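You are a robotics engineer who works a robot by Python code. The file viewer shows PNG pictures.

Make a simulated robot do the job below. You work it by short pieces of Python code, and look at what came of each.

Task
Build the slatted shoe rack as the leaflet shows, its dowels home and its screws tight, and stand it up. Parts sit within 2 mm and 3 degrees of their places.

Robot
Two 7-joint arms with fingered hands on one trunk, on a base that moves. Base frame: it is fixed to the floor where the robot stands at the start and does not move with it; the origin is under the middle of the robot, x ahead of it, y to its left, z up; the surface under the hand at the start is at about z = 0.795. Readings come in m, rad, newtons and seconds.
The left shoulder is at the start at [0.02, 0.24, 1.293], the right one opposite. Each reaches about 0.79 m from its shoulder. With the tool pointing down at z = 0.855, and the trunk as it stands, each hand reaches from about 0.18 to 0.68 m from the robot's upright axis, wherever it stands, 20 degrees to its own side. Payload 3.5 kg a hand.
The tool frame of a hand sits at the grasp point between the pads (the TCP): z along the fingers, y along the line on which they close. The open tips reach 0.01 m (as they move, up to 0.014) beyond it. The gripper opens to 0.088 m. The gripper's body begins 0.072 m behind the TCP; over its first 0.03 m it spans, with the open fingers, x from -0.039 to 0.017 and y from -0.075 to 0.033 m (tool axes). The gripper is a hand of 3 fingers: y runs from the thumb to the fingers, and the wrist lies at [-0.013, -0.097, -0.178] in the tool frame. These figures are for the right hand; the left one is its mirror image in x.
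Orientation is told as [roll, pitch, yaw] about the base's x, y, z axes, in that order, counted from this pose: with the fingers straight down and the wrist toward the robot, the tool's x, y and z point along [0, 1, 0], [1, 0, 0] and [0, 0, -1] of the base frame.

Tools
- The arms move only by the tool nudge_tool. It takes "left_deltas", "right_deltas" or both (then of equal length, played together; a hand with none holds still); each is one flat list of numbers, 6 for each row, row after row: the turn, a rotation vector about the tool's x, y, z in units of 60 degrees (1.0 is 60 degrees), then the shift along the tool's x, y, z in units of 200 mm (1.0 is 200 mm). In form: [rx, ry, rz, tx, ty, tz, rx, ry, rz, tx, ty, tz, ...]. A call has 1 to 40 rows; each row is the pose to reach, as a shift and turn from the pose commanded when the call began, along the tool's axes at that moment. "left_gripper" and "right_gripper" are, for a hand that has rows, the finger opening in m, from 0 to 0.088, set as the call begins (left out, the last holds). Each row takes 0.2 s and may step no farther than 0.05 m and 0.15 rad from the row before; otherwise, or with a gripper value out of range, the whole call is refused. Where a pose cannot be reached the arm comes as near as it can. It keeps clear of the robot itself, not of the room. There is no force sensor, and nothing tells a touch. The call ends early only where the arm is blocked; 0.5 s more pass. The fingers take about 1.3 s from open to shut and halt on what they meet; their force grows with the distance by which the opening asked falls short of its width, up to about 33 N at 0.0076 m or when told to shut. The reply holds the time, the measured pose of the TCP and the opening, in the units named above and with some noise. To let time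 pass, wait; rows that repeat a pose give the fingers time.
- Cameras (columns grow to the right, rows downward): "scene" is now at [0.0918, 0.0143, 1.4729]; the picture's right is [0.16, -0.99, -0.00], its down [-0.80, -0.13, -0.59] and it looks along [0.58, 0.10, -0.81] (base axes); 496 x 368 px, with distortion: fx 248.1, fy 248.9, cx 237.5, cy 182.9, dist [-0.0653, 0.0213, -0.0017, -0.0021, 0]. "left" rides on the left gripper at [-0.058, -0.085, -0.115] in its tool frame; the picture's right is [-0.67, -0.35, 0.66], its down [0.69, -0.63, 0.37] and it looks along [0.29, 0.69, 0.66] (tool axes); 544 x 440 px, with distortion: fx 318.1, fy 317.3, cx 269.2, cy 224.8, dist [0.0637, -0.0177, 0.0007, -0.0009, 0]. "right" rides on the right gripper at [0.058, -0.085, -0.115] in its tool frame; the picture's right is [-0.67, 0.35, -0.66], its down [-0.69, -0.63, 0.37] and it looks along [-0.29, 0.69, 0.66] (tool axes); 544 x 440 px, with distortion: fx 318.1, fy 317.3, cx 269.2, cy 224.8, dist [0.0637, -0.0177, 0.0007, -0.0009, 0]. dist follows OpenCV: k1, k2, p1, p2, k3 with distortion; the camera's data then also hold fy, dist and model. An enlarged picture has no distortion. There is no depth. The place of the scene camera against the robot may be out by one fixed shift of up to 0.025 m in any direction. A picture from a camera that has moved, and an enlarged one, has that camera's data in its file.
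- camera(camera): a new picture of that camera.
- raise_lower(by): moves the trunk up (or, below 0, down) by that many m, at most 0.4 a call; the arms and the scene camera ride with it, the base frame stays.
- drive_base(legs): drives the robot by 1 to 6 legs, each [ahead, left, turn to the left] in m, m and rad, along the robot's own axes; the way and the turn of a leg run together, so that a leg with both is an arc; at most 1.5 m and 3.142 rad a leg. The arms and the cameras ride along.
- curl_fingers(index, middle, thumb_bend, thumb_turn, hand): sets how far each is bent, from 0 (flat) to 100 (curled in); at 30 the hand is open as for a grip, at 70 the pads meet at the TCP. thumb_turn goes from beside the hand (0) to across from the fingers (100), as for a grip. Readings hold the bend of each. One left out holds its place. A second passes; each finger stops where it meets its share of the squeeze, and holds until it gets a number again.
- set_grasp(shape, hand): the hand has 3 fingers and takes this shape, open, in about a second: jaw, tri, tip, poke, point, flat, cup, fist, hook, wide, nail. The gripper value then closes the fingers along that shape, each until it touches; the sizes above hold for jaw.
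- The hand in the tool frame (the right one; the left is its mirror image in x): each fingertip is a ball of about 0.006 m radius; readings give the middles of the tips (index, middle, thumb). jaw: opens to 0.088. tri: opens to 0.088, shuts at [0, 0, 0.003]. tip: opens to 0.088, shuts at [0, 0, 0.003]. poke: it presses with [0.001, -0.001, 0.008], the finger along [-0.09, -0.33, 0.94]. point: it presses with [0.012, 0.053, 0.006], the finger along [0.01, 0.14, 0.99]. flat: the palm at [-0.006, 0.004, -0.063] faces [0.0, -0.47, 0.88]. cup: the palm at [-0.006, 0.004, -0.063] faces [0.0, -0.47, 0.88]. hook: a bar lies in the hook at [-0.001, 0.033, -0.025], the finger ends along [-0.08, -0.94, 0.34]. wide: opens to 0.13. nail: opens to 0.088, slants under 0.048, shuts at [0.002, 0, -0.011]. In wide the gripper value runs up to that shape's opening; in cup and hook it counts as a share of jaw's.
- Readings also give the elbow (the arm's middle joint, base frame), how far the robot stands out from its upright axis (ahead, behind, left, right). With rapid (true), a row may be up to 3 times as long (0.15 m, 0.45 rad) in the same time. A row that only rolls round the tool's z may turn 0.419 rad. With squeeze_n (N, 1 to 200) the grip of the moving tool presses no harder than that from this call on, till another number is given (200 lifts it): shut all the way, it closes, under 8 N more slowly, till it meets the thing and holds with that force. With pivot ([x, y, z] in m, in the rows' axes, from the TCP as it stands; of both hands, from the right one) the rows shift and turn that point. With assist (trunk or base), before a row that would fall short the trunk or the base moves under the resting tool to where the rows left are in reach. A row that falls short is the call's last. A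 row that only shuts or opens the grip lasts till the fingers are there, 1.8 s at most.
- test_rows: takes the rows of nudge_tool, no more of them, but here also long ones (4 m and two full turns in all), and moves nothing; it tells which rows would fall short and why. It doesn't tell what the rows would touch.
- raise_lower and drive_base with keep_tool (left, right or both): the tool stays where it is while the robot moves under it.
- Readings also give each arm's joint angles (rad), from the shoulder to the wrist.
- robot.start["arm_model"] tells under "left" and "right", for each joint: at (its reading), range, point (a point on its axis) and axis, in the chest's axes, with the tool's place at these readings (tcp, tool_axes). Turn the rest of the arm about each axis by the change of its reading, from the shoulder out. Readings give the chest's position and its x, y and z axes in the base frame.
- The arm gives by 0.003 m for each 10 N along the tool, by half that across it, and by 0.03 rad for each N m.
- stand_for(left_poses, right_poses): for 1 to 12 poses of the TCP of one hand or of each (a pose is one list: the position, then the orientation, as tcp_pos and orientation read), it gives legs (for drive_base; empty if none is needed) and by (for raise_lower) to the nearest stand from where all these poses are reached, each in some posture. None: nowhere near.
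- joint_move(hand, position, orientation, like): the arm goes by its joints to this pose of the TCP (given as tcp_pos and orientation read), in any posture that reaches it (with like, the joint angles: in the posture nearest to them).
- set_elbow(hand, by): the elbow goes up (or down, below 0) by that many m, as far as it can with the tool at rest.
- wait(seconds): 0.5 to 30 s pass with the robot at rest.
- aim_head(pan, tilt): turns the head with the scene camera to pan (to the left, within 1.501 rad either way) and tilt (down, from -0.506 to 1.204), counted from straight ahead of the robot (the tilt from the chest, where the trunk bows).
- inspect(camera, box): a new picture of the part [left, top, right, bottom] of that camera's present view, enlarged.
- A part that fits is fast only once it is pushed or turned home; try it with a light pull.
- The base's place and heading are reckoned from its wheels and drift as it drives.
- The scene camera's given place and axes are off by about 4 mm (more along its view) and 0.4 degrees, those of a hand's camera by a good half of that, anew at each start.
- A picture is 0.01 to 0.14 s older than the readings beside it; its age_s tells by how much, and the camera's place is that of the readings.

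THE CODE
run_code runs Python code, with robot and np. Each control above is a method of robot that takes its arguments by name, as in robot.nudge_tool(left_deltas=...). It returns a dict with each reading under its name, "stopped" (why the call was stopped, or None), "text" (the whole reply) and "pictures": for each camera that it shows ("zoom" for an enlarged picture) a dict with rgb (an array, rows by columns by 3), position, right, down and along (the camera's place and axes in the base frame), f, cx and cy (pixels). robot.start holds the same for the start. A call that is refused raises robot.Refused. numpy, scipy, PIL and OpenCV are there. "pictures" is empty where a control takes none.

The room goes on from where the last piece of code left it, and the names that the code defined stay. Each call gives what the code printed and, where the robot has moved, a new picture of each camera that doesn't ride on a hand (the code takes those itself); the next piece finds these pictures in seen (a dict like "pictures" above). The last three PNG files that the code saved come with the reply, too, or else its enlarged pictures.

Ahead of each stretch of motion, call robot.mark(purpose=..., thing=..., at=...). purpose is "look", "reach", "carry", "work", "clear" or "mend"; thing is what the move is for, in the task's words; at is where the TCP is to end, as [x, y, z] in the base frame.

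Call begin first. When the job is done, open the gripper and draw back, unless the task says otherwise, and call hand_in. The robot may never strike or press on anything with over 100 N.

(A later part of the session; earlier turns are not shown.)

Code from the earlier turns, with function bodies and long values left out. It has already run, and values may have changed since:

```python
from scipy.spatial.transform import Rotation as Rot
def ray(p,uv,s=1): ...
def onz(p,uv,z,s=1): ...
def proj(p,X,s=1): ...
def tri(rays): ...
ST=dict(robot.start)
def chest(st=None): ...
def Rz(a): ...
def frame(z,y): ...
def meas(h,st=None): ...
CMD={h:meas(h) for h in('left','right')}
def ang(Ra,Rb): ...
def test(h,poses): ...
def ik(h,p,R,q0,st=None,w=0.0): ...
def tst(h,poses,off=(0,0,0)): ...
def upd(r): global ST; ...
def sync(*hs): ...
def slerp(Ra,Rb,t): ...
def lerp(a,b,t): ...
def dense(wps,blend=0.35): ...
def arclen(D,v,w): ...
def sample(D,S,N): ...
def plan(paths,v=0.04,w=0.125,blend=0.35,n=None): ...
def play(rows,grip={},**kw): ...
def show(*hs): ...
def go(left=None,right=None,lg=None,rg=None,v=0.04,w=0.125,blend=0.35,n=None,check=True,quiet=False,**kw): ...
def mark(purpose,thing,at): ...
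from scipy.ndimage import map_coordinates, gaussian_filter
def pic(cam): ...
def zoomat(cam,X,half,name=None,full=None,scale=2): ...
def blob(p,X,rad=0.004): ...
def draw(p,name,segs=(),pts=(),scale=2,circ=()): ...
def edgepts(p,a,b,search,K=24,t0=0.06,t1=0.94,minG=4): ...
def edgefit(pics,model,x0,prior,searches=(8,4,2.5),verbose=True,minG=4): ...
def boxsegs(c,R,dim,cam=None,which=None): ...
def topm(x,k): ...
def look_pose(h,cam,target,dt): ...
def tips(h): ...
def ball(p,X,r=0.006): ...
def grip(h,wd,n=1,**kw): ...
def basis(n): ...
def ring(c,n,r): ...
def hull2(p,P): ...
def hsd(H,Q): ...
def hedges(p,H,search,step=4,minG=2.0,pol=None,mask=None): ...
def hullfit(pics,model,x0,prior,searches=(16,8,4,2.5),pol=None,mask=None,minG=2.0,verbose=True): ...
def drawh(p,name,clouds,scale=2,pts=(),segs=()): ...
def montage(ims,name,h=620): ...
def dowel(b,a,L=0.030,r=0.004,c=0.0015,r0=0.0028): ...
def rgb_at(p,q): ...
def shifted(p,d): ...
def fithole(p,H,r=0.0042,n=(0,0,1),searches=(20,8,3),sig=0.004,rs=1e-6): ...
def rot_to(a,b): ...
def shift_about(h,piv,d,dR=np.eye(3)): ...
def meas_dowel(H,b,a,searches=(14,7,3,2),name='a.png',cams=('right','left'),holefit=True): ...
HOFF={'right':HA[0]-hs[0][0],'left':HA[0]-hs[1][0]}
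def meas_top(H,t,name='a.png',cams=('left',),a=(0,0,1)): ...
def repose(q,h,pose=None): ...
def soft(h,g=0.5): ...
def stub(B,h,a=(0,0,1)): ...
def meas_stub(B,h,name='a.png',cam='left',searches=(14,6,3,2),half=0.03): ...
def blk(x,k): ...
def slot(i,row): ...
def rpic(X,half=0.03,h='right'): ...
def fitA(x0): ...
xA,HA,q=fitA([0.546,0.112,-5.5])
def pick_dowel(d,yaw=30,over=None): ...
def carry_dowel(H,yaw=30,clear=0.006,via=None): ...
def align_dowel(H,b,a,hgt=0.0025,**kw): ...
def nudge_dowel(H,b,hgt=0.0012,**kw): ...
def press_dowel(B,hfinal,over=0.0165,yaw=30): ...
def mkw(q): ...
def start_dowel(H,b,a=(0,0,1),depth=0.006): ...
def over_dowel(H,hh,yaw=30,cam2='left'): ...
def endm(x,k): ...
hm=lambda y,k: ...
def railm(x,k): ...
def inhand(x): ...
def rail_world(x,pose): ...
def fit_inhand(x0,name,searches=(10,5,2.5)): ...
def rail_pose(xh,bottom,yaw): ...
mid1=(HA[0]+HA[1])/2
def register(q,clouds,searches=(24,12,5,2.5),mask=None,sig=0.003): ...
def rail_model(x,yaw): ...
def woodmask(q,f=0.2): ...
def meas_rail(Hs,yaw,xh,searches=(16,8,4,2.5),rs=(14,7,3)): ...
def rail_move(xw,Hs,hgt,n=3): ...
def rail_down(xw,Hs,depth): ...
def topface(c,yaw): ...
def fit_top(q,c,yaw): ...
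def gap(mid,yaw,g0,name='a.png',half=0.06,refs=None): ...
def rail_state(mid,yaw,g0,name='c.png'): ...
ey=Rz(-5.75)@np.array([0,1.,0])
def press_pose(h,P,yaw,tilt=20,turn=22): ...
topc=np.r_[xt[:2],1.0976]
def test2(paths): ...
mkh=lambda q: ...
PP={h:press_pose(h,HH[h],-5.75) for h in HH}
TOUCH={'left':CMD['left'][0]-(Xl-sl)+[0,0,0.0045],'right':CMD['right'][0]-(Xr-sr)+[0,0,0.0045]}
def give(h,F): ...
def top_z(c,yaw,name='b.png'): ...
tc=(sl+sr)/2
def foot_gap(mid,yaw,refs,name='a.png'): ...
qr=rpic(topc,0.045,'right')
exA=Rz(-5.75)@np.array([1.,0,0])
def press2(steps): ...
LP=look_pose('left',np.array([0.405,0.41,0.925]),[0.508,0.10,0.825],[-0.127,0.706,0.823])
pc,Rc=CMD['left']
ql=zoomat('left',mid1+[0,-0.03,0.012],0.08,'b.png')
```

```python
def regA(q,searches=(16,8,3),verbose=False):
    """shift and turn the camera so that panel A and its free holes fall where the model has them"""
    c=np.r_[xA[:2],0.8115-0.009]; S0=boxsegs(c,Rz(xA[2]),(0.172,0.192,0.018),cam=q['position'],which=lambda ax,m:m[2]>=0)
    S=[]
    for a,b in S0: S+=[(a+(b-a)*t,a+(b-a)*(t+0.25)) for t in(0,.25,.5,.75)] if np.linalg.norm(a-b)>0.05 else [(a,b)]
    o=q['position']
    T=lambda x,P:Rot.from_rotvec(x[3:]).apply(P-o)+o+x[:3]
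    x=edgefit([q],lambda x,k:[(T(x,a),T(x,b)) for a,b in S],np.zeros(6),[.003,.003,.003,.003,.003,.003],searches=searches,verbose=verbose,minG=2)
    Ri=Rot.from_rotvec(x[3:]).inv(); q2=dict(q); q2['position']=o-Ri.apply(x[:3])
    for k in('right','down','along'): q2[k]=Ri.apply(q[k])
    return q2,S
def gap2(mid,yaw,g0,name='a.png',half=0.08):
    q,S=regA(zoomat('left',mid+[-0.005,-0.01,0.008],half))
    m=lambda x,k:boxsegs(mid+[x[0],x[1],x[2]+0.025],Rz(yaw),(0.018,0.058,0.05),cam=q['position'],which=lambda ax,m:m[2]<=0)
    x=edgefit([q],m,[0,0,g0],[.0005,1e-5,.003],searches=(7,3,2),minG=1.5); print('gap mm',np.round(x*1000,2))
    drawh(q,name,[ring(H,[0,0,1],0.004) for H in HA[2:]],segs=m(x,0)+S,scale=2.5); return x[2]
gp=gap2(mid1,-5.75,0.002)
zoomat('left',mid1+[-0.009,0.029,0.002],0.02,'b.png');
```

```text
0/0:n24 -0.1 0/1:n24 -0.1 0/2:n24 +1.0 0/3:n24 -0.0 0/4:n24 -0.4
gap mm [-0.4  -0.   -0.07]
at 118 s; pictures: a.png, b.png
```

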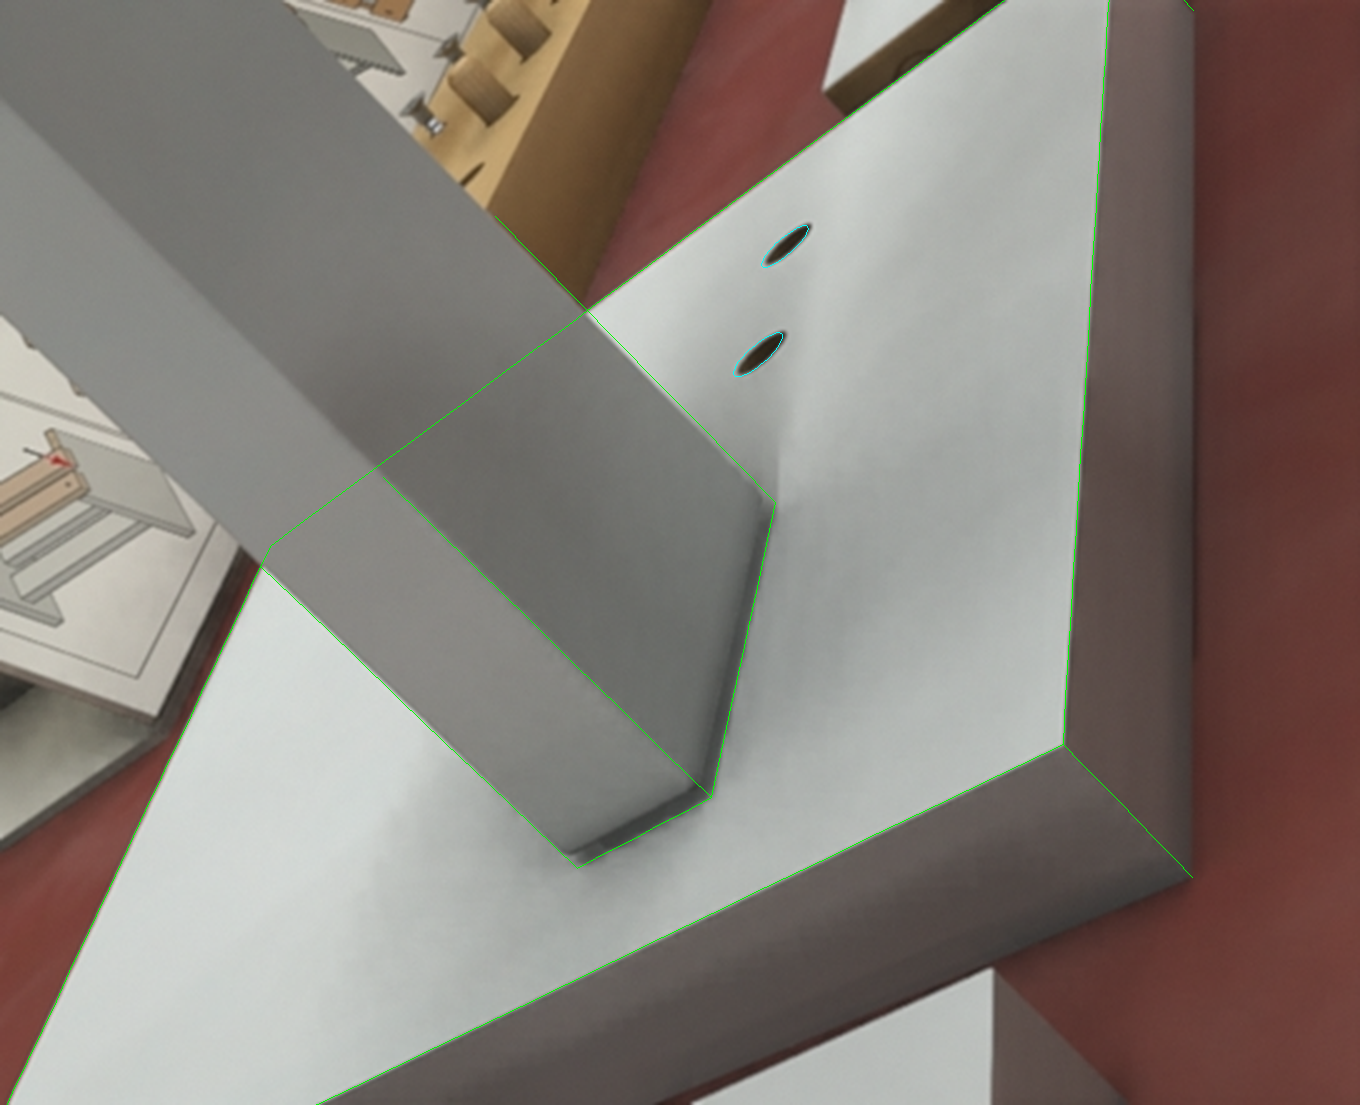

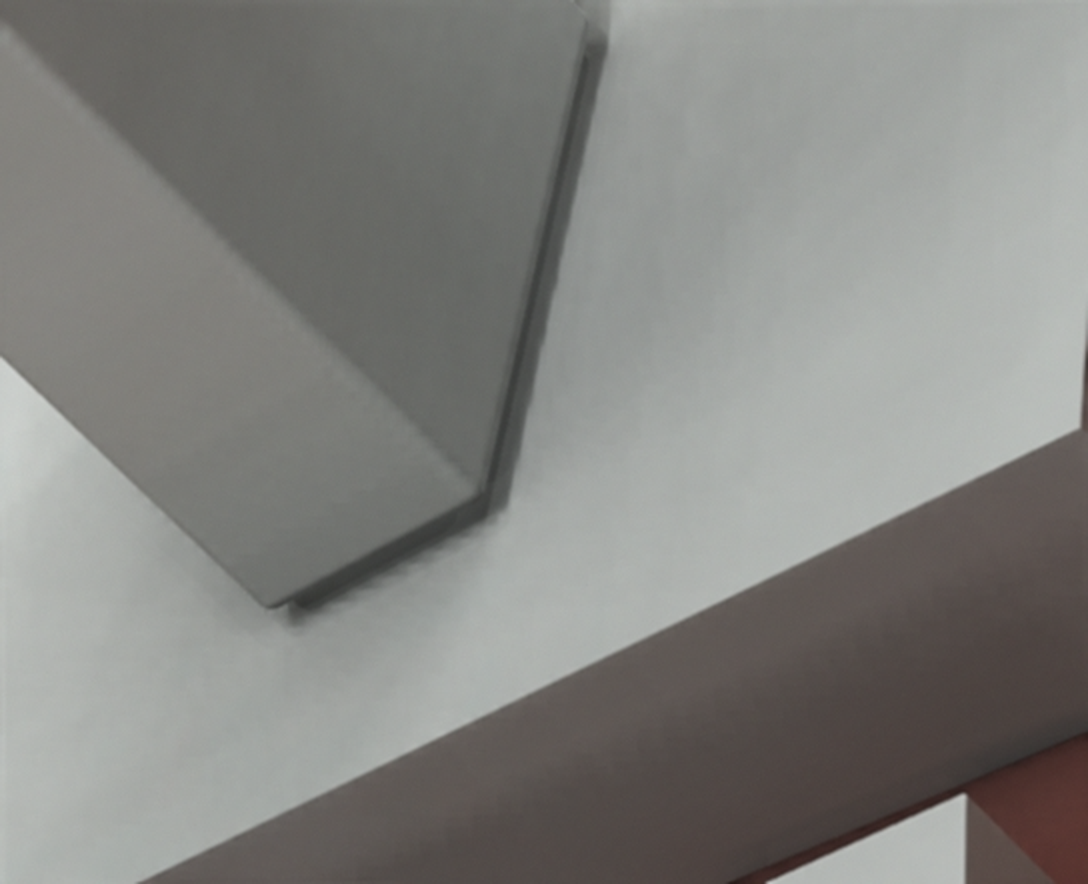

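```python
def edge_z(q,P0,P1,zr=(-0.001,0.007)):
    img=gaussian_filter(q['rgb'].astype(float).mean(2),0.7); zs_=np.arange(zr[0],zr[1],0.0001); pr=[]
    for z in zs_:
        U=proj(q,np.linspace(P0,P1,30)+[0,0,z]); pr.append(map_coordinates(img,[U[:,1],U[:,0]],order=1).mean())
    g=np.gradient(gaussian_filter(np.array(pr),1.5)); return zs_[np.argmax(g)]
def gap3(mid,yaw,name='a.png',half=0.06,zr=(0.0,0.007)):
    q,S=regA(zoomat('left',mid+[-0.012,0.005,0.004],half)); R=Rz(yaw); P=lambda x,y:mid+R@np.array([x,y,0])
    g=[edge_z(q,P(-0.006,0.029),P(0.006,0.029),zr),edge_z(q,P(-0.009,0.025),P(-0.009,0.008),zr),edge_z(q,P(-0.009,-0.008),P(-0.009,-0.025),zr)]
    print('edge height mm: left face, front left, front right',np.round(np.array(g)*1000,1))
    if name: draw(q,name,[(P(0.009,0.029),P(-0.009,0.029)),(P(-0.009,0.029),P(-0.009,-0.029))])
    return g
def lean(mid,yaw):
    q,S=regA(zoomat('scene',mid+[0,-0.02,0.15],0.2),searches=(6,3))
    m=lambda x,k:boxsegs(mid+[x[0],x[1],0.283-0.03],Rz(yaw),(0.018,0.058,0.06),cam=q['position'],which=lambda ax,m:m[2]>=0)
    x=edgefit([q],m,[0,0],[.004,.004],searches=(8,4,2),verbose=False,minG=1.5); print('top offset mm',np.round(x*1000,1)); return x
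gap3(mid1,-5.75); lean(mid1,-5.75)
def press1(h,steps,T=None):
    T=TOUCH[h] if T is None else T
    play({h:[(T+[0,0,-s[0]]+give(h,s[1])+exA*(s[2] if len(s)>2 else 0)+ey*(s[3] if len(s)>3 else 0),CMD[h][1]) for s in steps]}); show(h)
mark('work','rail',TOUCH['right']-[0,0,0.005])
press1('right',[(0.001,0,-0.001),(0.003,12,-0.001),(0.004,28,-0.0005),(0.0045,42,0.0),(0.0045,54,0.0005),(0.0045,58,0.001)])
gap3(mid1,-5.75); lean(mid1,-5.75); zoomat('scene',tc,0.05,'b.png');
```

```text
edge height mm: left face, front left, front right [2.2 1.6 1.7]
top offset mm [-1.   0.7]
right pos [0.4987 0.1423 1.0988] err mm [ 0.4 -3.  17.2] rot err deg [ 1.03 -2.01 -0.24] w 0.0214 t 119.6
edge height mm: left face, front left, front right [2.1 1.6 1.6]
top offset mm [-1.   1.1]
at 120 s; pictures: scene, a.png, b.png
```

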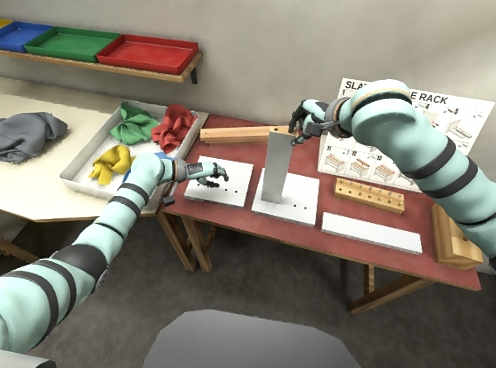

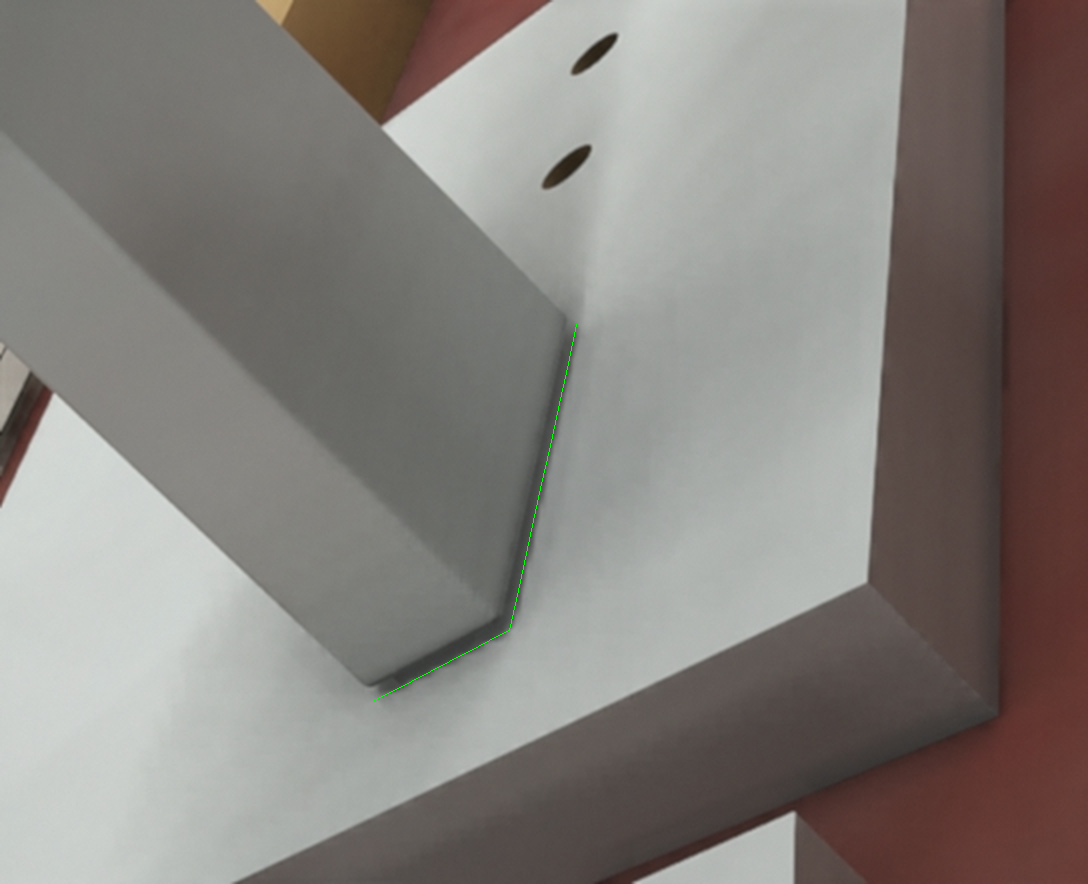

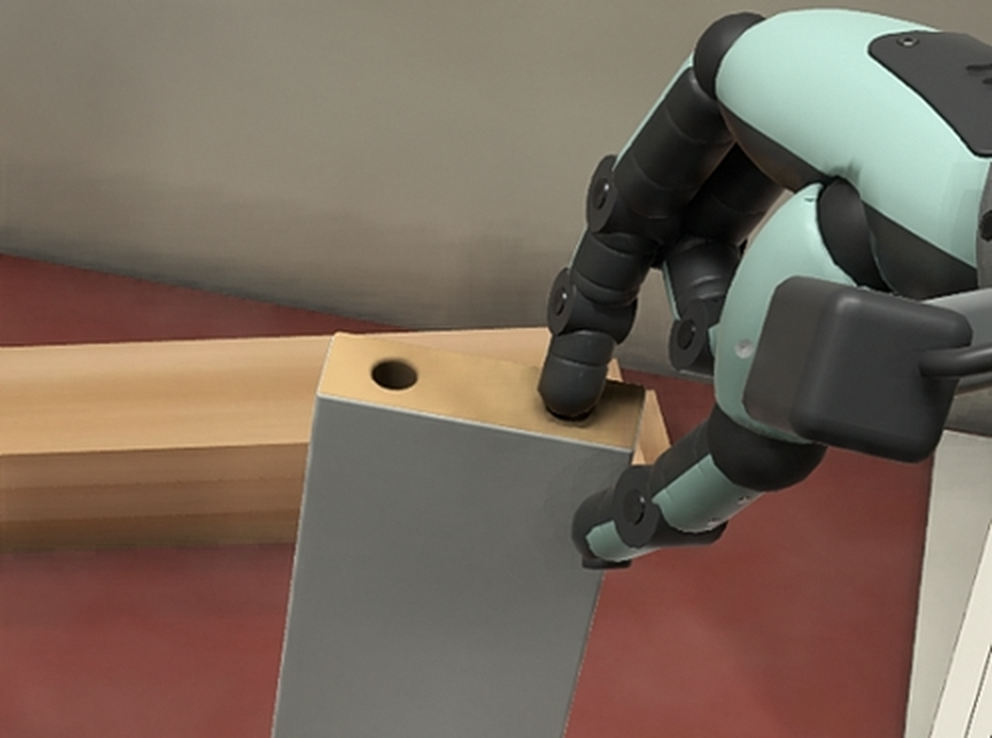

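```python
for dy in(-0.003,-0.006):
    press1('right',[(0.0045,58,0.001,dy+0.0015),(0.0045,58,0.001,dy)])
    gap3(mid1,-5.75); lean(mid1,-5.75)
zoomat('scene',tc,0.05,'b.png');
```

```text
right pos [0.4963 0.1432 1.0993] err mm [-1.7  0.9 17.7] rot err deg [ 1.15 -2.21  0.05] w 0.0186 t 120.5
edge height mm: left face, front left, front right [2.1 1.5 1.6]
top offset mm [-0.5  1.2]
right pos [0.4962 0.1427 1.0991] err mm [-1.5  3.4 17.5] rot err deg [ 1.24 -2.07  0.3 ] w 0.02 t 121.4
edge height mm: left face, front left, front right [2.2 1.6 1.5]
top offset mm [-0.8  0.3]
at 121 s; pictures: scene, a.png, b.png
```

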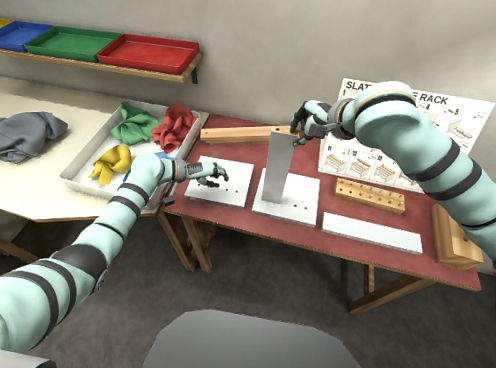

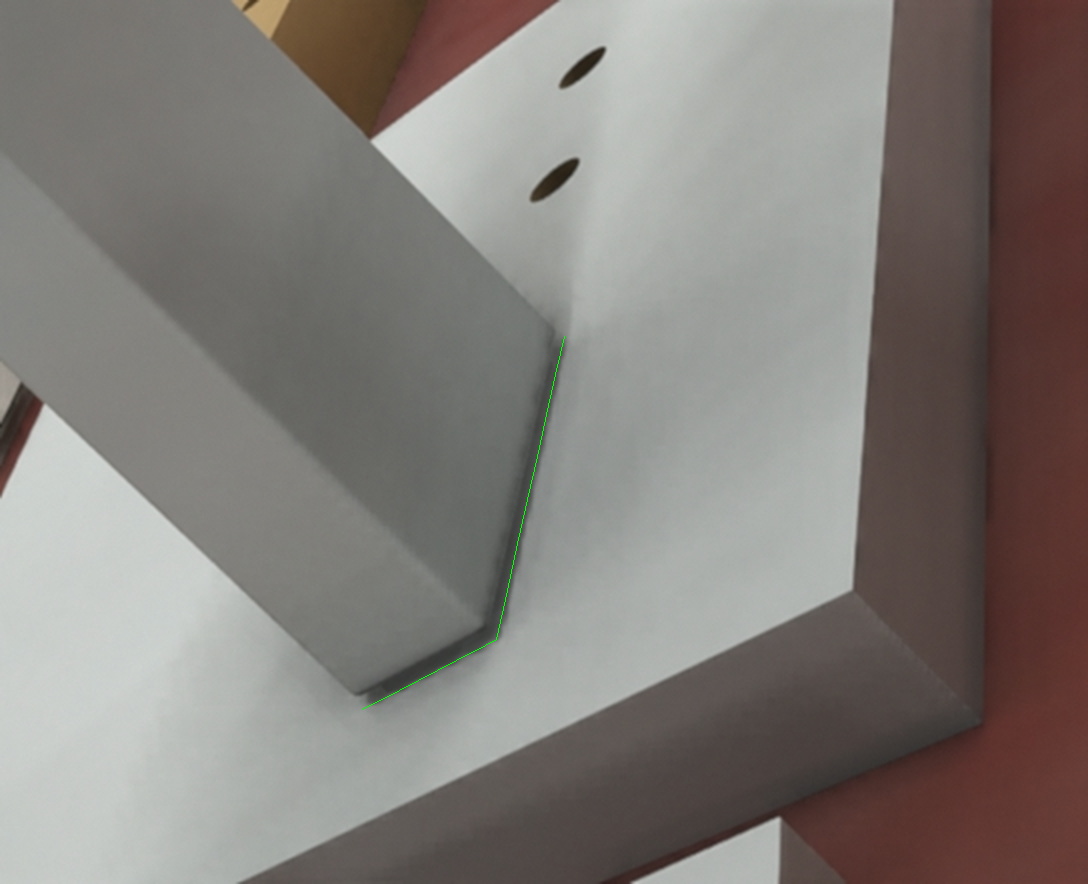

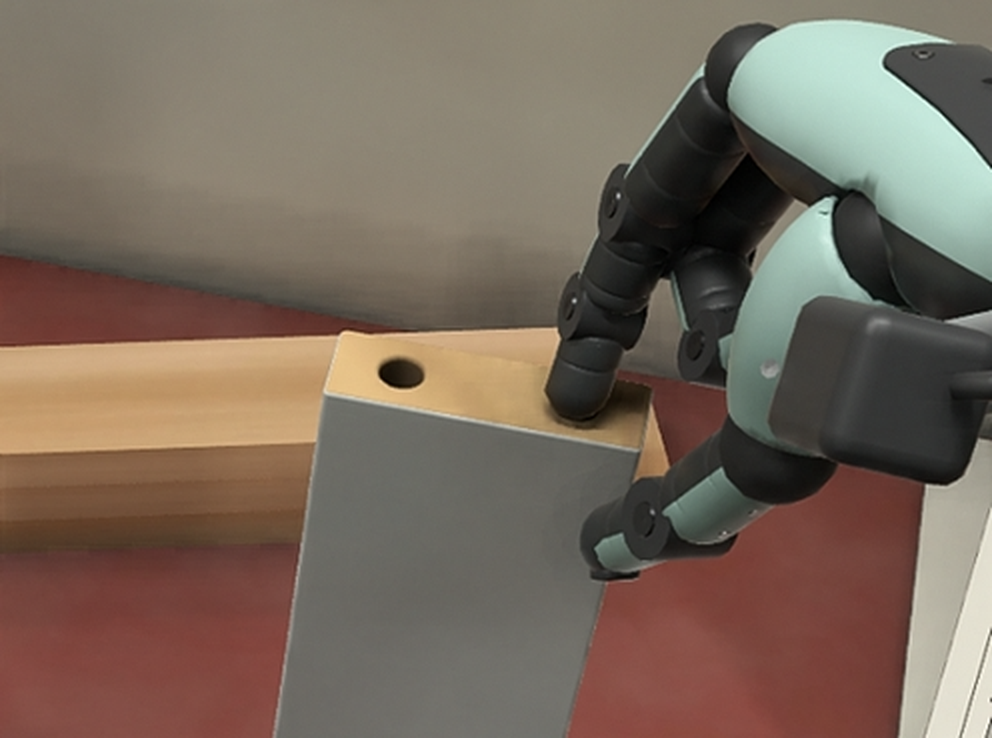

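```python
show('left','right'); print(ST['chest position'],ST['chest axes'])
c1,C1=chest(); q1={h:ST[h+'_joint angles'] for h in('left','right')}; m1={h:meas(h) for h in q1}
press1('right',[(0.004,35,0,-0.002),(0.002,10,0,0),(-0.002,0,0,0),(-0.006,0,0,0)])
show('left'); print(ST['chest position'],ST['chest axes']); c0,C0=chest()
for h in q1:
    p=m1[h][0]; print(h,'trunk alone would move this TCP by mm',np.round((c1+C1@C0.T@(p-c0)-p)*1000,1),'joints',np.round(np.array(q1[h])-np.array(ST[h+'_joint angles']),3))
print('left moved',(m1['left'][0]-meas('left')[0])*1000)
gap3(mid1,-5.75,None); lean(mid1,-5.75)
```

```text
left pos [0.5114 0.3145 0.8757] err mm [-3.8 -0.5  3. ] rot err deg [-0.05 -0.05 -0.12] w 0.0212 t 121.4
right pos [0.4962 0.1427 1.0991] err mm [-1.5  3.4 17.5] rot err deg [ 1.24 -2.07  0.3 ] w 0.02 t 121.4
[-0.0263, 0.166, 1.2923] [[0.9998, 0.0032, -0.019], [-0.0032, 1.0, -0.0011], [0.019, 0.0011, 0.9998]]
right pos [0.4962 0.1428 1.1079] err mm [-0.8  0.2 -0.6] rot err deg [-0.11 -0.12  0.13] w 0.0185 t 122.7
left pos [0.516  0.3151 0.8756] err mm [0.8 0.1 2.9] rot err deg [-0.05 -0.05 -0.12] w 0.0212 t 122.7
[-0.0209, 0.1669, 1.291] [[0.9997, 0.0031, -0.024], [-0.0031, 1.0, -0.0001], [0.024, 0.0002, 0.9997]]
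left trunk alone would move this TCP by mm [-3.4 -1.2  3.8] joints [ 0.007 -0.002  0.    -0.012  0.002 -0.002 -0.002]
right trunk alone would move this TCP by mm [-4.5 -1.   3.9] joints [-0.046 -0.001  0.001 -0.002 -0.069  0.079 -0.047]
left moved [-4.6 -0.6  0.1]
edge height mm: left face, front left, front right [2.2 1.5 1.5]
top offset mm [-0.6  0.2]
at 123 s; pictures: scene, 537_zoom.png, 539_zoom.png
```

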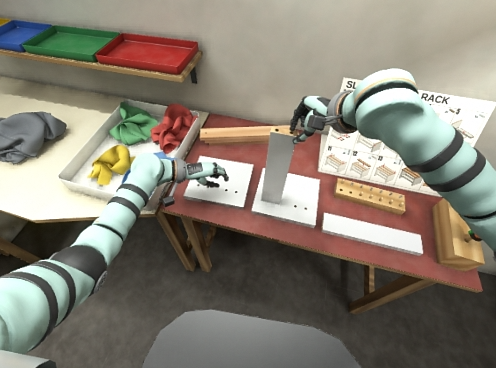

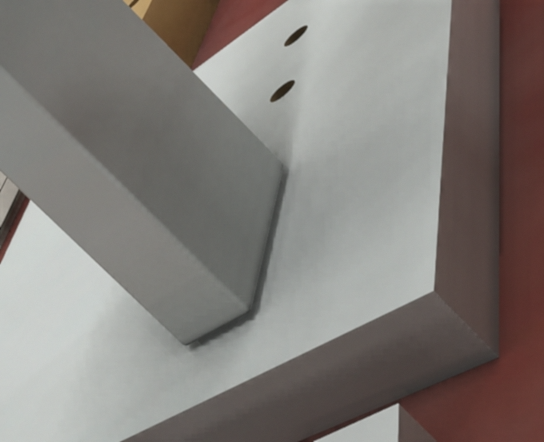

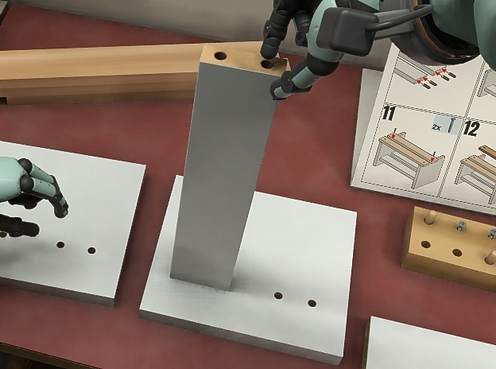

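```python
soft('left',0.8)
RL=PP['left'][1]; TOUCH={h:TOUCH[h]-exA*0.0012 for h in TOUCH}
mark('reach','rail',TOUCH['left'])
go(left=[(np.array([0.50,0.31,1.02]),slerp(CMD['left'][1],RL,0.45)),(TOUCH['left']+[-0.01,0.05,0.03],RL),(TOUCH['left']+[0,0,0.006],RL)],blend=0.45); soft('left',0.4)
def aim_fingers(tc,yaw):
    """offsets of the two index tips from the rail's top holes, by the scene camera and the other hand's camera"""
    e=Rz(yaw)@np.array([0,1.,0]); zs=zoomat('scene',tc,0.06); Q={h:rpic(tc,0.045,h) for h in('right','left')}
    montage([draw(Q[h],None,pts=[tc+e*0.016,tc-e*0.016],scale=1.5) for h in('right','left')],'a.png',h=660); draw(zs,'b.png',pts=[tc+e*0.016,tc-e*0.016])
    return Q,zs
tc=np.r_[tc[:2],1.0944]; Q,zs=aim_fingers(tc,-5.75)
```

```text
left pos [0.4995 0.1862 1.1055] err mm [-0.5 -2.  -3.2] rot err deg [ 0.16 -0.24  0.1 ] w 0.0213 t 125.2
at 125 s; pictures: scene, a.png, b.png
```

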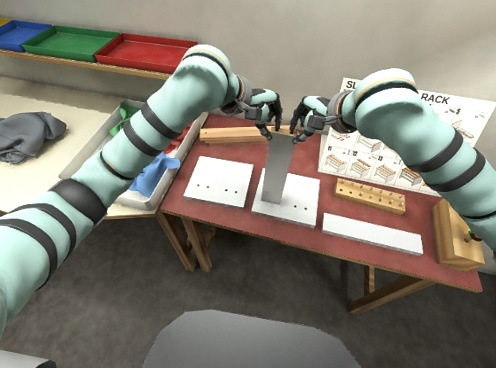

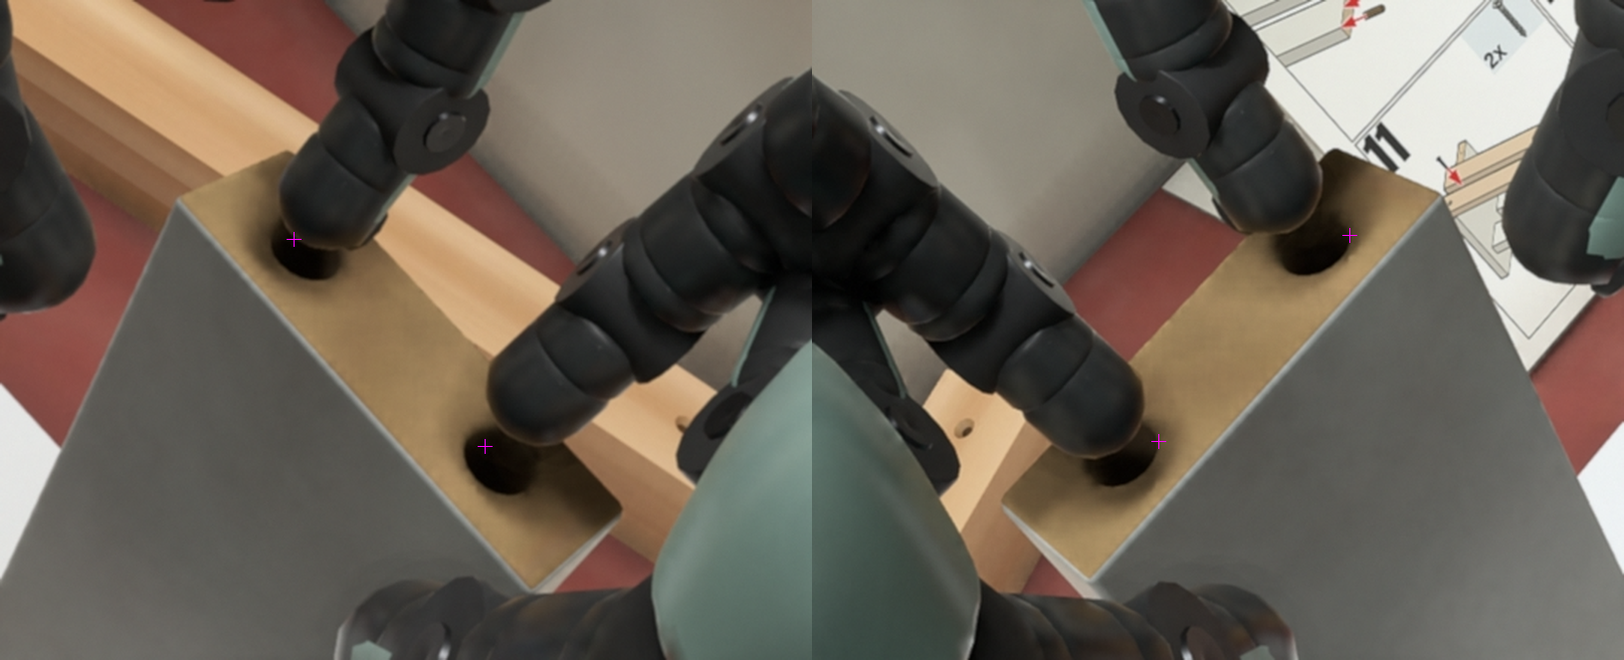

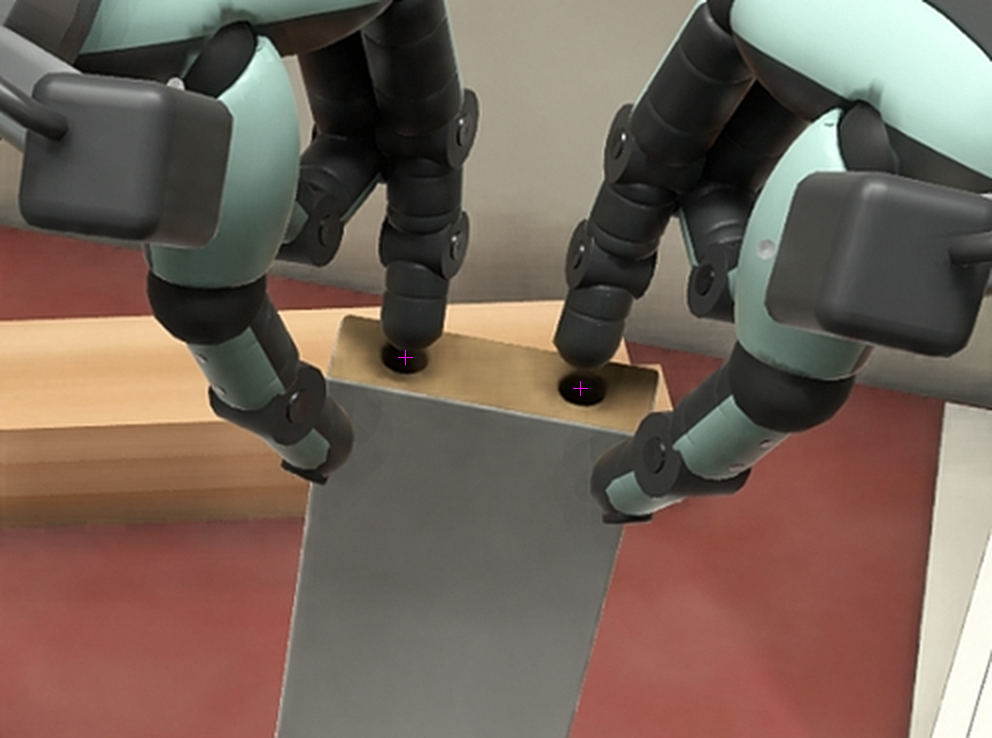

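```python
def finger_offsets(Q,zs,z,hl_r,hr_l,sl_,sr_,il_r,il_s,ir_l,ir_s):
    hl=onz(Q['right'],hl_r,z,1.5); hr=onz(Q['left'],(hr_l[0]-812,hr_l[1]),z,1.5); sl=onz(zs,sl_,z,2); sr=onz(zs,sr_,z,2)
    Xl,e1=tri([ray(shifted(Q['right'],sl-hl),il_r,1.5),ray(zs,il_s,2)]); Xr,e2=tri([ray(shifted(Q['left'],sr-hr),(ir_l[0]-812,ir_l[1]),1.5),ray(zs,ir_s,2)])
    print((Xl-sl)*1000,(Xr-sr)*1000,np.round(e1+e2,4)); return {'left':Xl-sl,'right':Xr-sr}
off=finger_offsets(Q,zs,1.0944,(307,251),(1314,247),(405,358),(582,389),(335,197),(413,317),(1270,181),(587,336))
dl=meas('left')[0]-CMD['left'][0]; CMD['left']=(CMD['left'][0]+dl,CMD['left'][1])
TOUCH={h:CMD[h][0]-off[h]+[0,0,0.0045] for h in off}; print(TOUCH)
def lagpose(h,L,travel=0,kx=0.44,kF=2.35):
    g=give(h,kF*L*1000); g[2]=-L
    return (TOUCH[h]+g-[0,0,travel]+exA*kx*L,CMD[h][1])
def press2(steps,**kw):
    play({h:[lagpose(h,*s,**kw) for s in steps] for h in('left','right')}); show('left','right'); print('chest',ST['chest position'],ST['chest axes'][0][2])
mark('work','rail',TOUCH['right']-[0,0,0.002])
press2([(0,-0.002),(0.002,0),(0.006,0),(0.010,0),(0.014,0),(0.0165,0.0005),(0.0175,0.001)])
z6=top_z(tc,-5.75); foot_gap(mid1,-5.75,None)
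```

```text
[-1.2104 -0.201  10.6539] [-1.1368  1.3635 13.3994] [0.0001 0.0001 0.0001 0.0001]
{'left': array([0.5007, 0.1864, 1.0993]), 'right': array([0.4981, 0.1412, 1.0996])}
left pos [0.5025 0.1861 1.1014] err mm [-5.7  2.4 20.6] rot err deg [-1.02 -1.77  0.42] w 0.0196 t 127.0
right pos [0.4998 0.1421 1.096 ] err mm [-6.2 -0.3 14.9] rot err deg [ 0.44 -1.52 -0.08] w 0.0208 t 127.0
chest [-0.0322, 0.1671, 1.2927] -0.0154
top z 1.0948
0/1:n24 +0.0 0/2:n24 +0.2 0/3:n11 -0.3
[132 130 127 123 118 112 104  96  90  85  81  77  75  73  74  75  77  78  80  81  82]
[134 132 129 125 120 114 108 102  96  91  87  85  84  85  86  87  89  90  92  93  94]
[-4.  -3.5 -3.  -2.5 -2.  -1.5 -1.  -0.5  0.   0.5  1.   1.5  2.   2.5  3.   3.5  4.   4.5  5.   5.5  6. ]
at 127 s; pictures: scene, b.png, a.png
```

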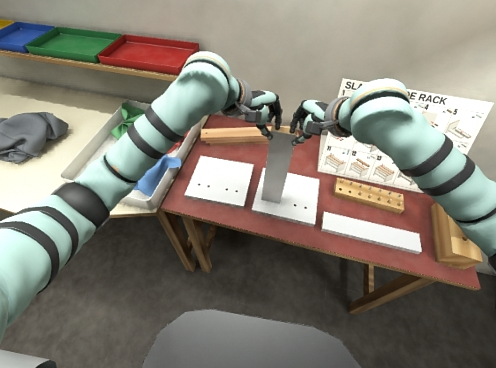

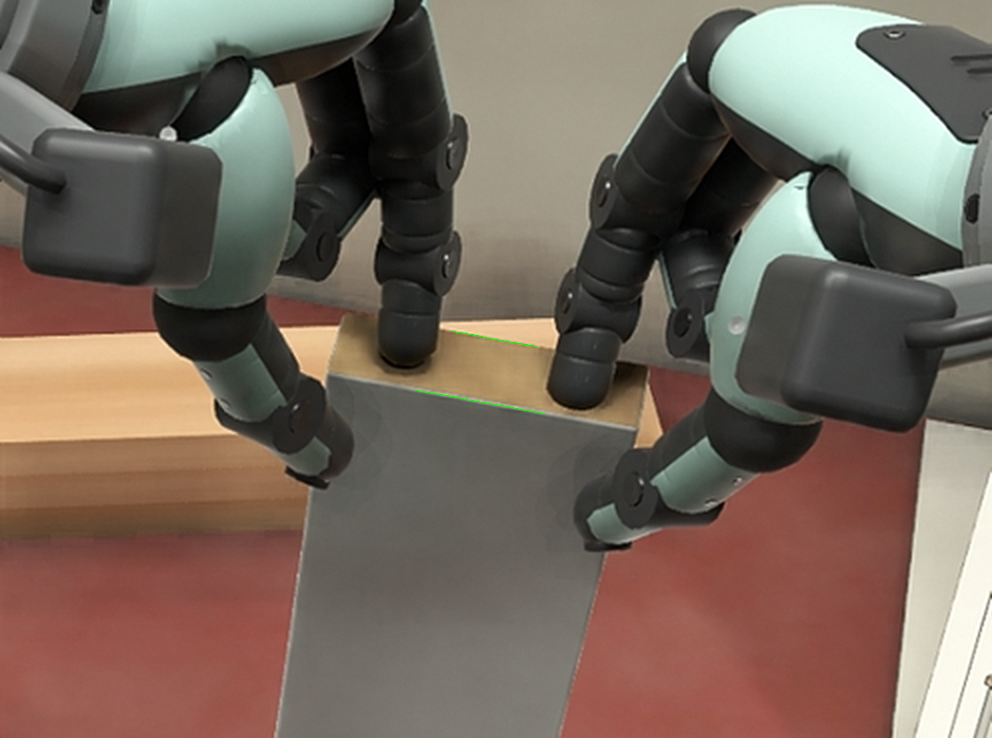

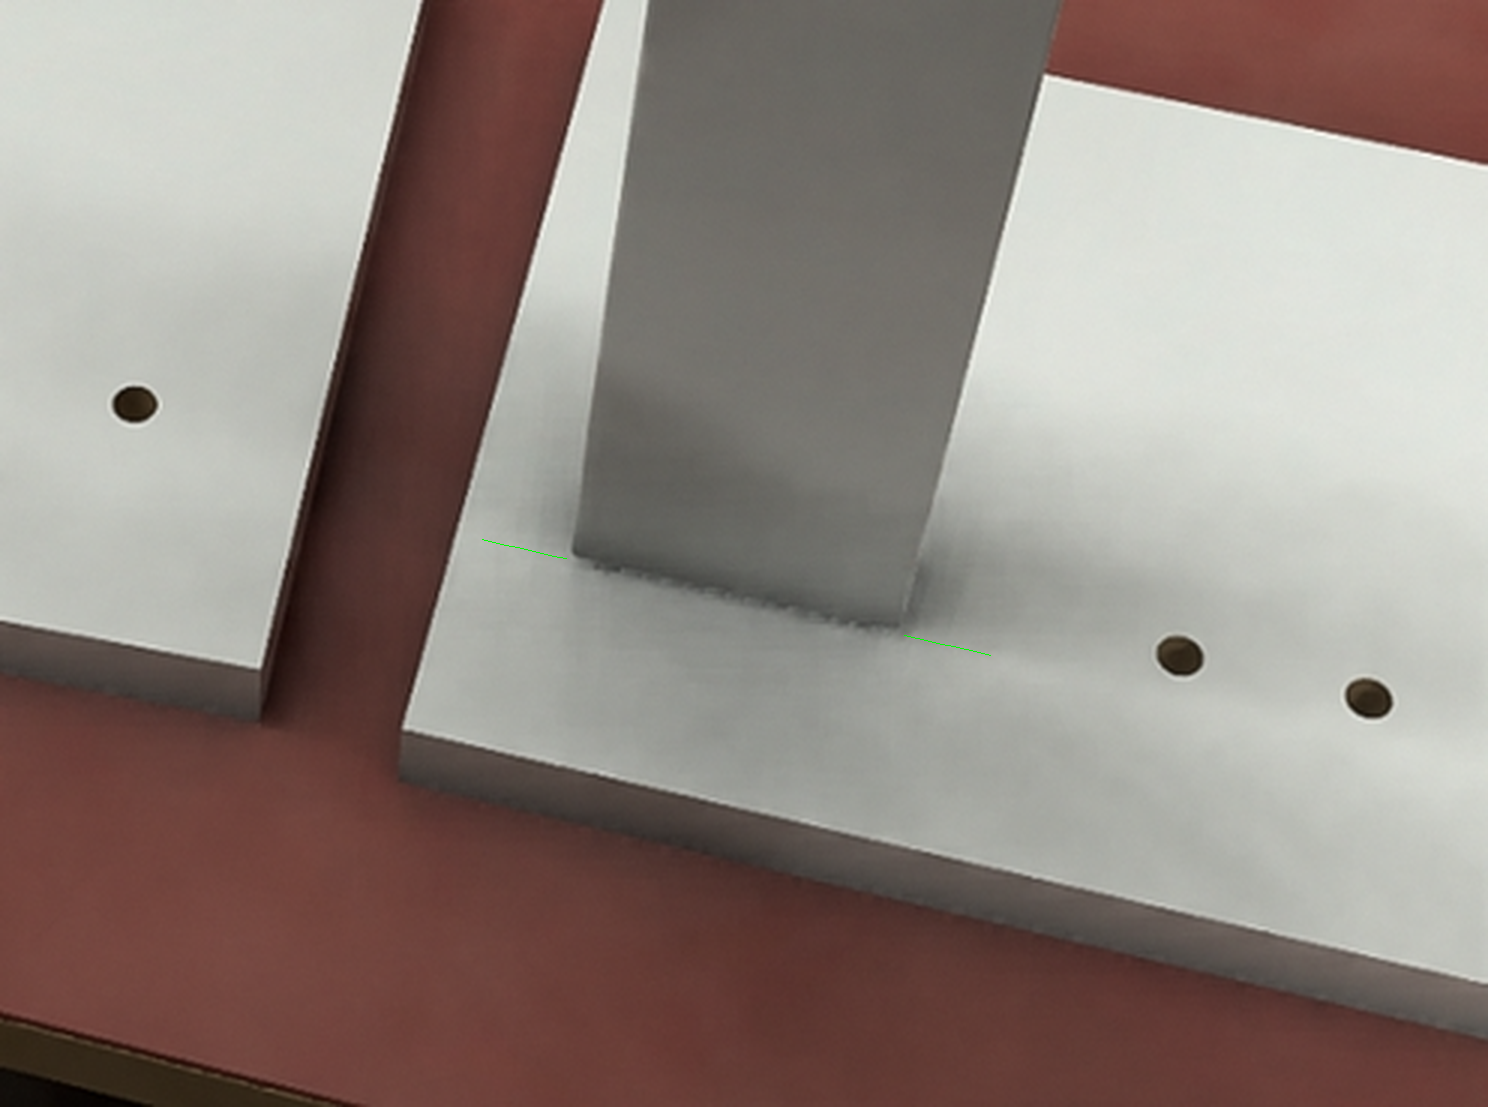

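```python
press2([(0.0185,0.001),(0.0192,0.0013),(0.0197,0.0015)],kx=0.40)
z7=top_z(tc,-5.75); foot_gap(mid1,-5.75,None)
```

```text
left pos [0.5037 0.1868 1.0991] err mm [-4.6  3.4 21. ] rot err deg [-1.07 -2.    0.55] w 0.0212 t 128.1
right pos [0.4992 0.1426 1.0955] err mm [-7.  -0.  17.1] rot err deg [ 0.59 -1.89 -0.13] w 0.0166 t 128.1
chest [-0.0331, 0.167, 1.2924] -0.0136
top z 1.0954
0/1:n24 +0.0 0/2:n24 +0.2 0/3:n11 -0.3
[132 130 127 124 119 114 109 104  98  92  85  79  75  74  75  77  78  80  81  82  84]
[134 132 129 125 121 116 111 107 102  97  92  88  86  87  88  89  90  91  93  94  96]
[-4.  -3.5 -3.  -2.5 -2.  -1.5 -1.  -0.5  0.   0.5  1.   1.5  2.   2.5  3.   3.5  4.   4.5  5.   5.5  6. ]
at 128 s; pictures: scene, b.png, a.png
```

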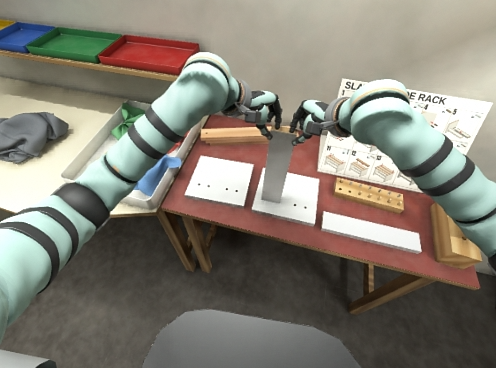

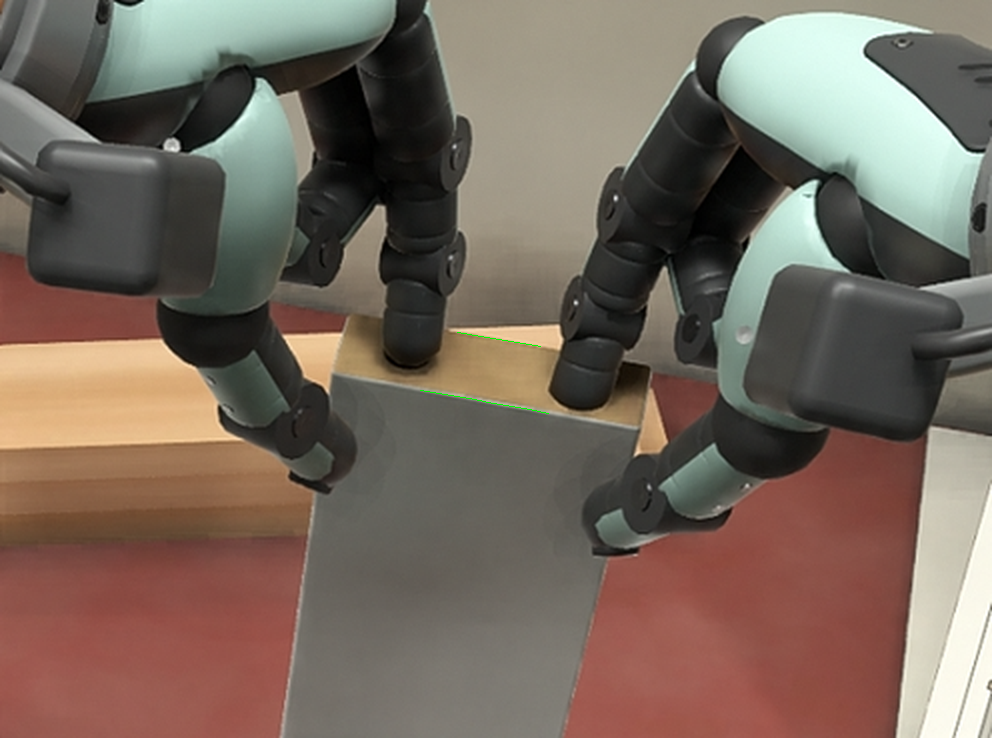

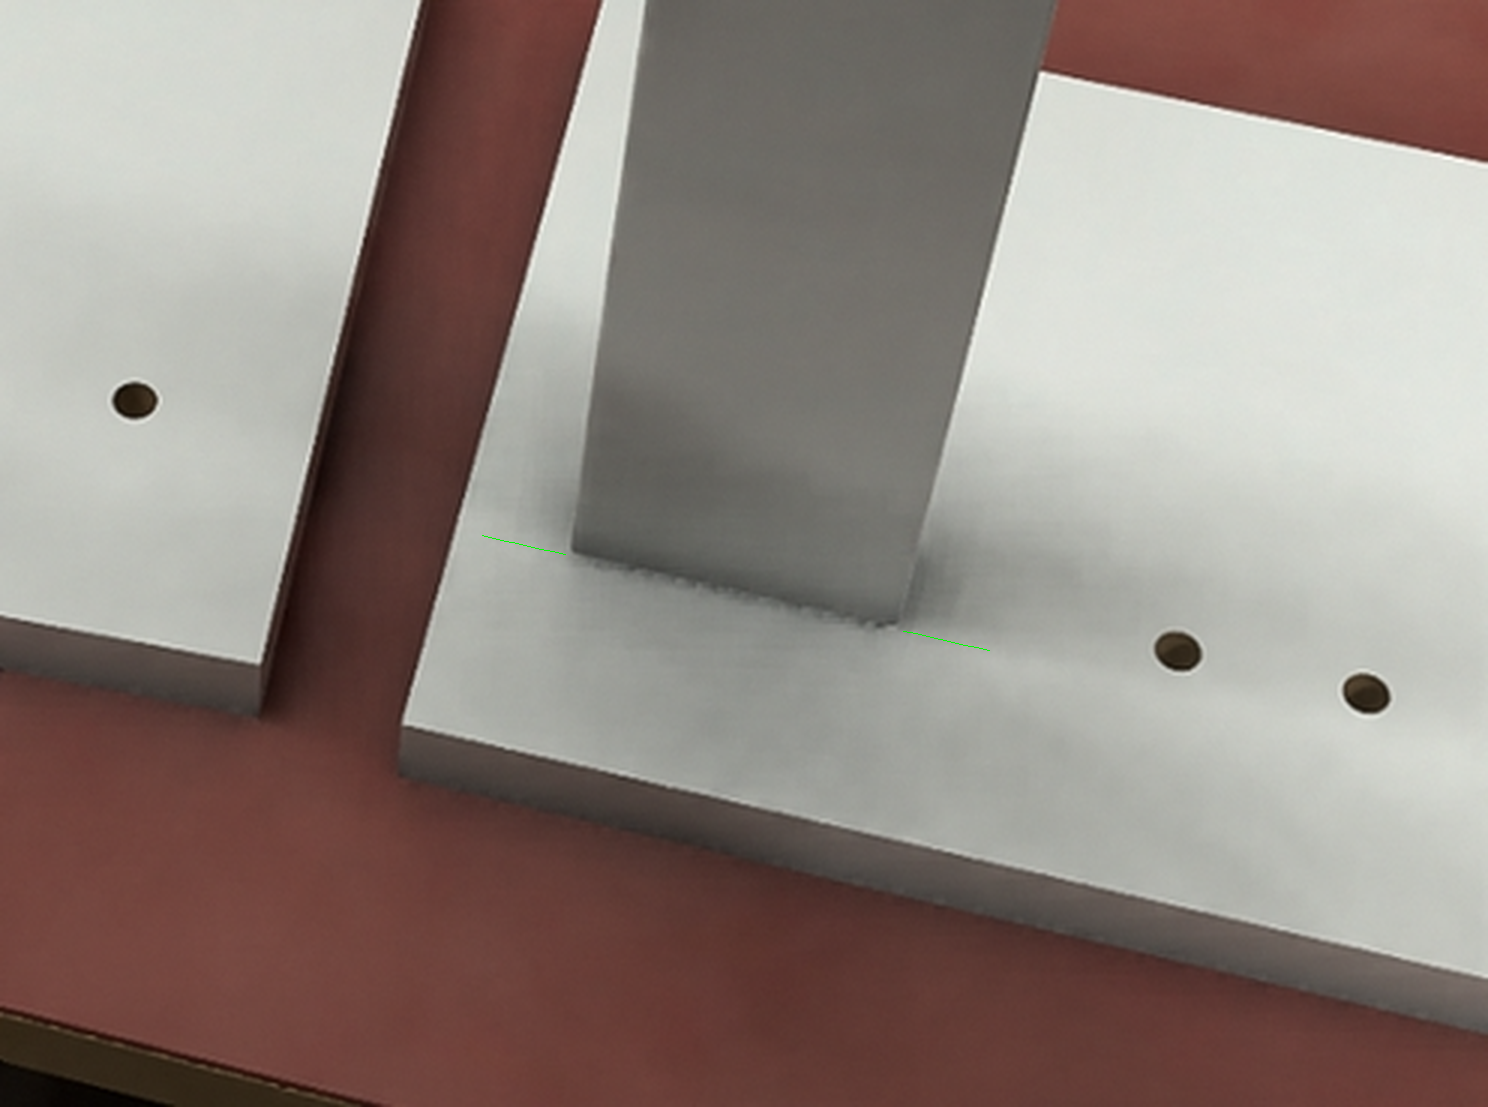

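```python
play({h:[lagpose(h,0.0197,t,kx=k) for t,k in((0.0017,0.35),(0.0019,0.30),(0.002,0.25))] for h in('left','right')}); show('left','right'); print('chest',ST['chest position'],ST['chest axes'][0][2])
z7=top_z(tc,-5.75); foot_gap(mid1,-5.75,None)
press2([(0.014,0.0015),(0.007,0.001),(0.001,0.0),(0,-0.003)],kx=0.3)
z8=top_z(tc,-5.75); foot_gap(mid1,-5.75,None)
```

```text
left pos [0.5    0.1872 1.0982] err mm [-5.4  3.5 20.6] rot err deg [-1.17 -2.08  0.54] w 0.0177 t 129.2
right pos [0.496  0.1407 1.0944] err mm [-7.3 -2.2 16.5] rot err deg [ 0.57 -2.01 -0.14] w 0.0207 t 129.2
chest [-0.0338, 0.1659, 1.2921] -0.0131
top z 1.0957
0/1:n24 -0.0 0/2:n24 +0.2 0/3:n11 -0.3
[134 132 129 125 121 116 110 105  99  92  84  78  75  74  76  77  79  80  81  83  84]
[137 135 131 127 123 118 114 109 104  98  92  88  86  87  89  90  92  93  94  96  97]
[-4.  -3.5 -3.  -2.5 -2.  -1.5 -1.  -0.5  0.   0.5  1.   1.5  2.   2.5  3.   3.5  4.   4.5  5.   5.5  6. ]
left pos [0.5015 0.187  1.1029] err mm [0.8 0.6 0.6] rot err deg [0.12 0.16 0.05] w 0.0197 t 131.2
right pos [0.4981 0.1413 1.1014] err mm [-0.   0.1 -1.2] rot err deg [-0.03  0.02  0.08] w 0.021 t 131.2
chest [-0.0208, 0.1666, 1.292] -0.0244
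top z 1.0982
0/1:n14 +0.1 0/2:n19 +0.5
[153 153 153 152 152 151 151 150 149 149 148 148 147 146 146 145 145 145 144 144 143]
[156 156 156 156 155 155 154 154 153 153 152 152 151 150 149 149 148 148 147 146 146]
[-4.  -3.5 -3.  -2.5 -2.  -1.5 -1.  -0.5  0.   0.5  1.   1.5  2.   2.5  3.   3.5  4.   4.5  5.   5.5  6. ]
at 131 s; pictures: scene, b.png, a.png
```

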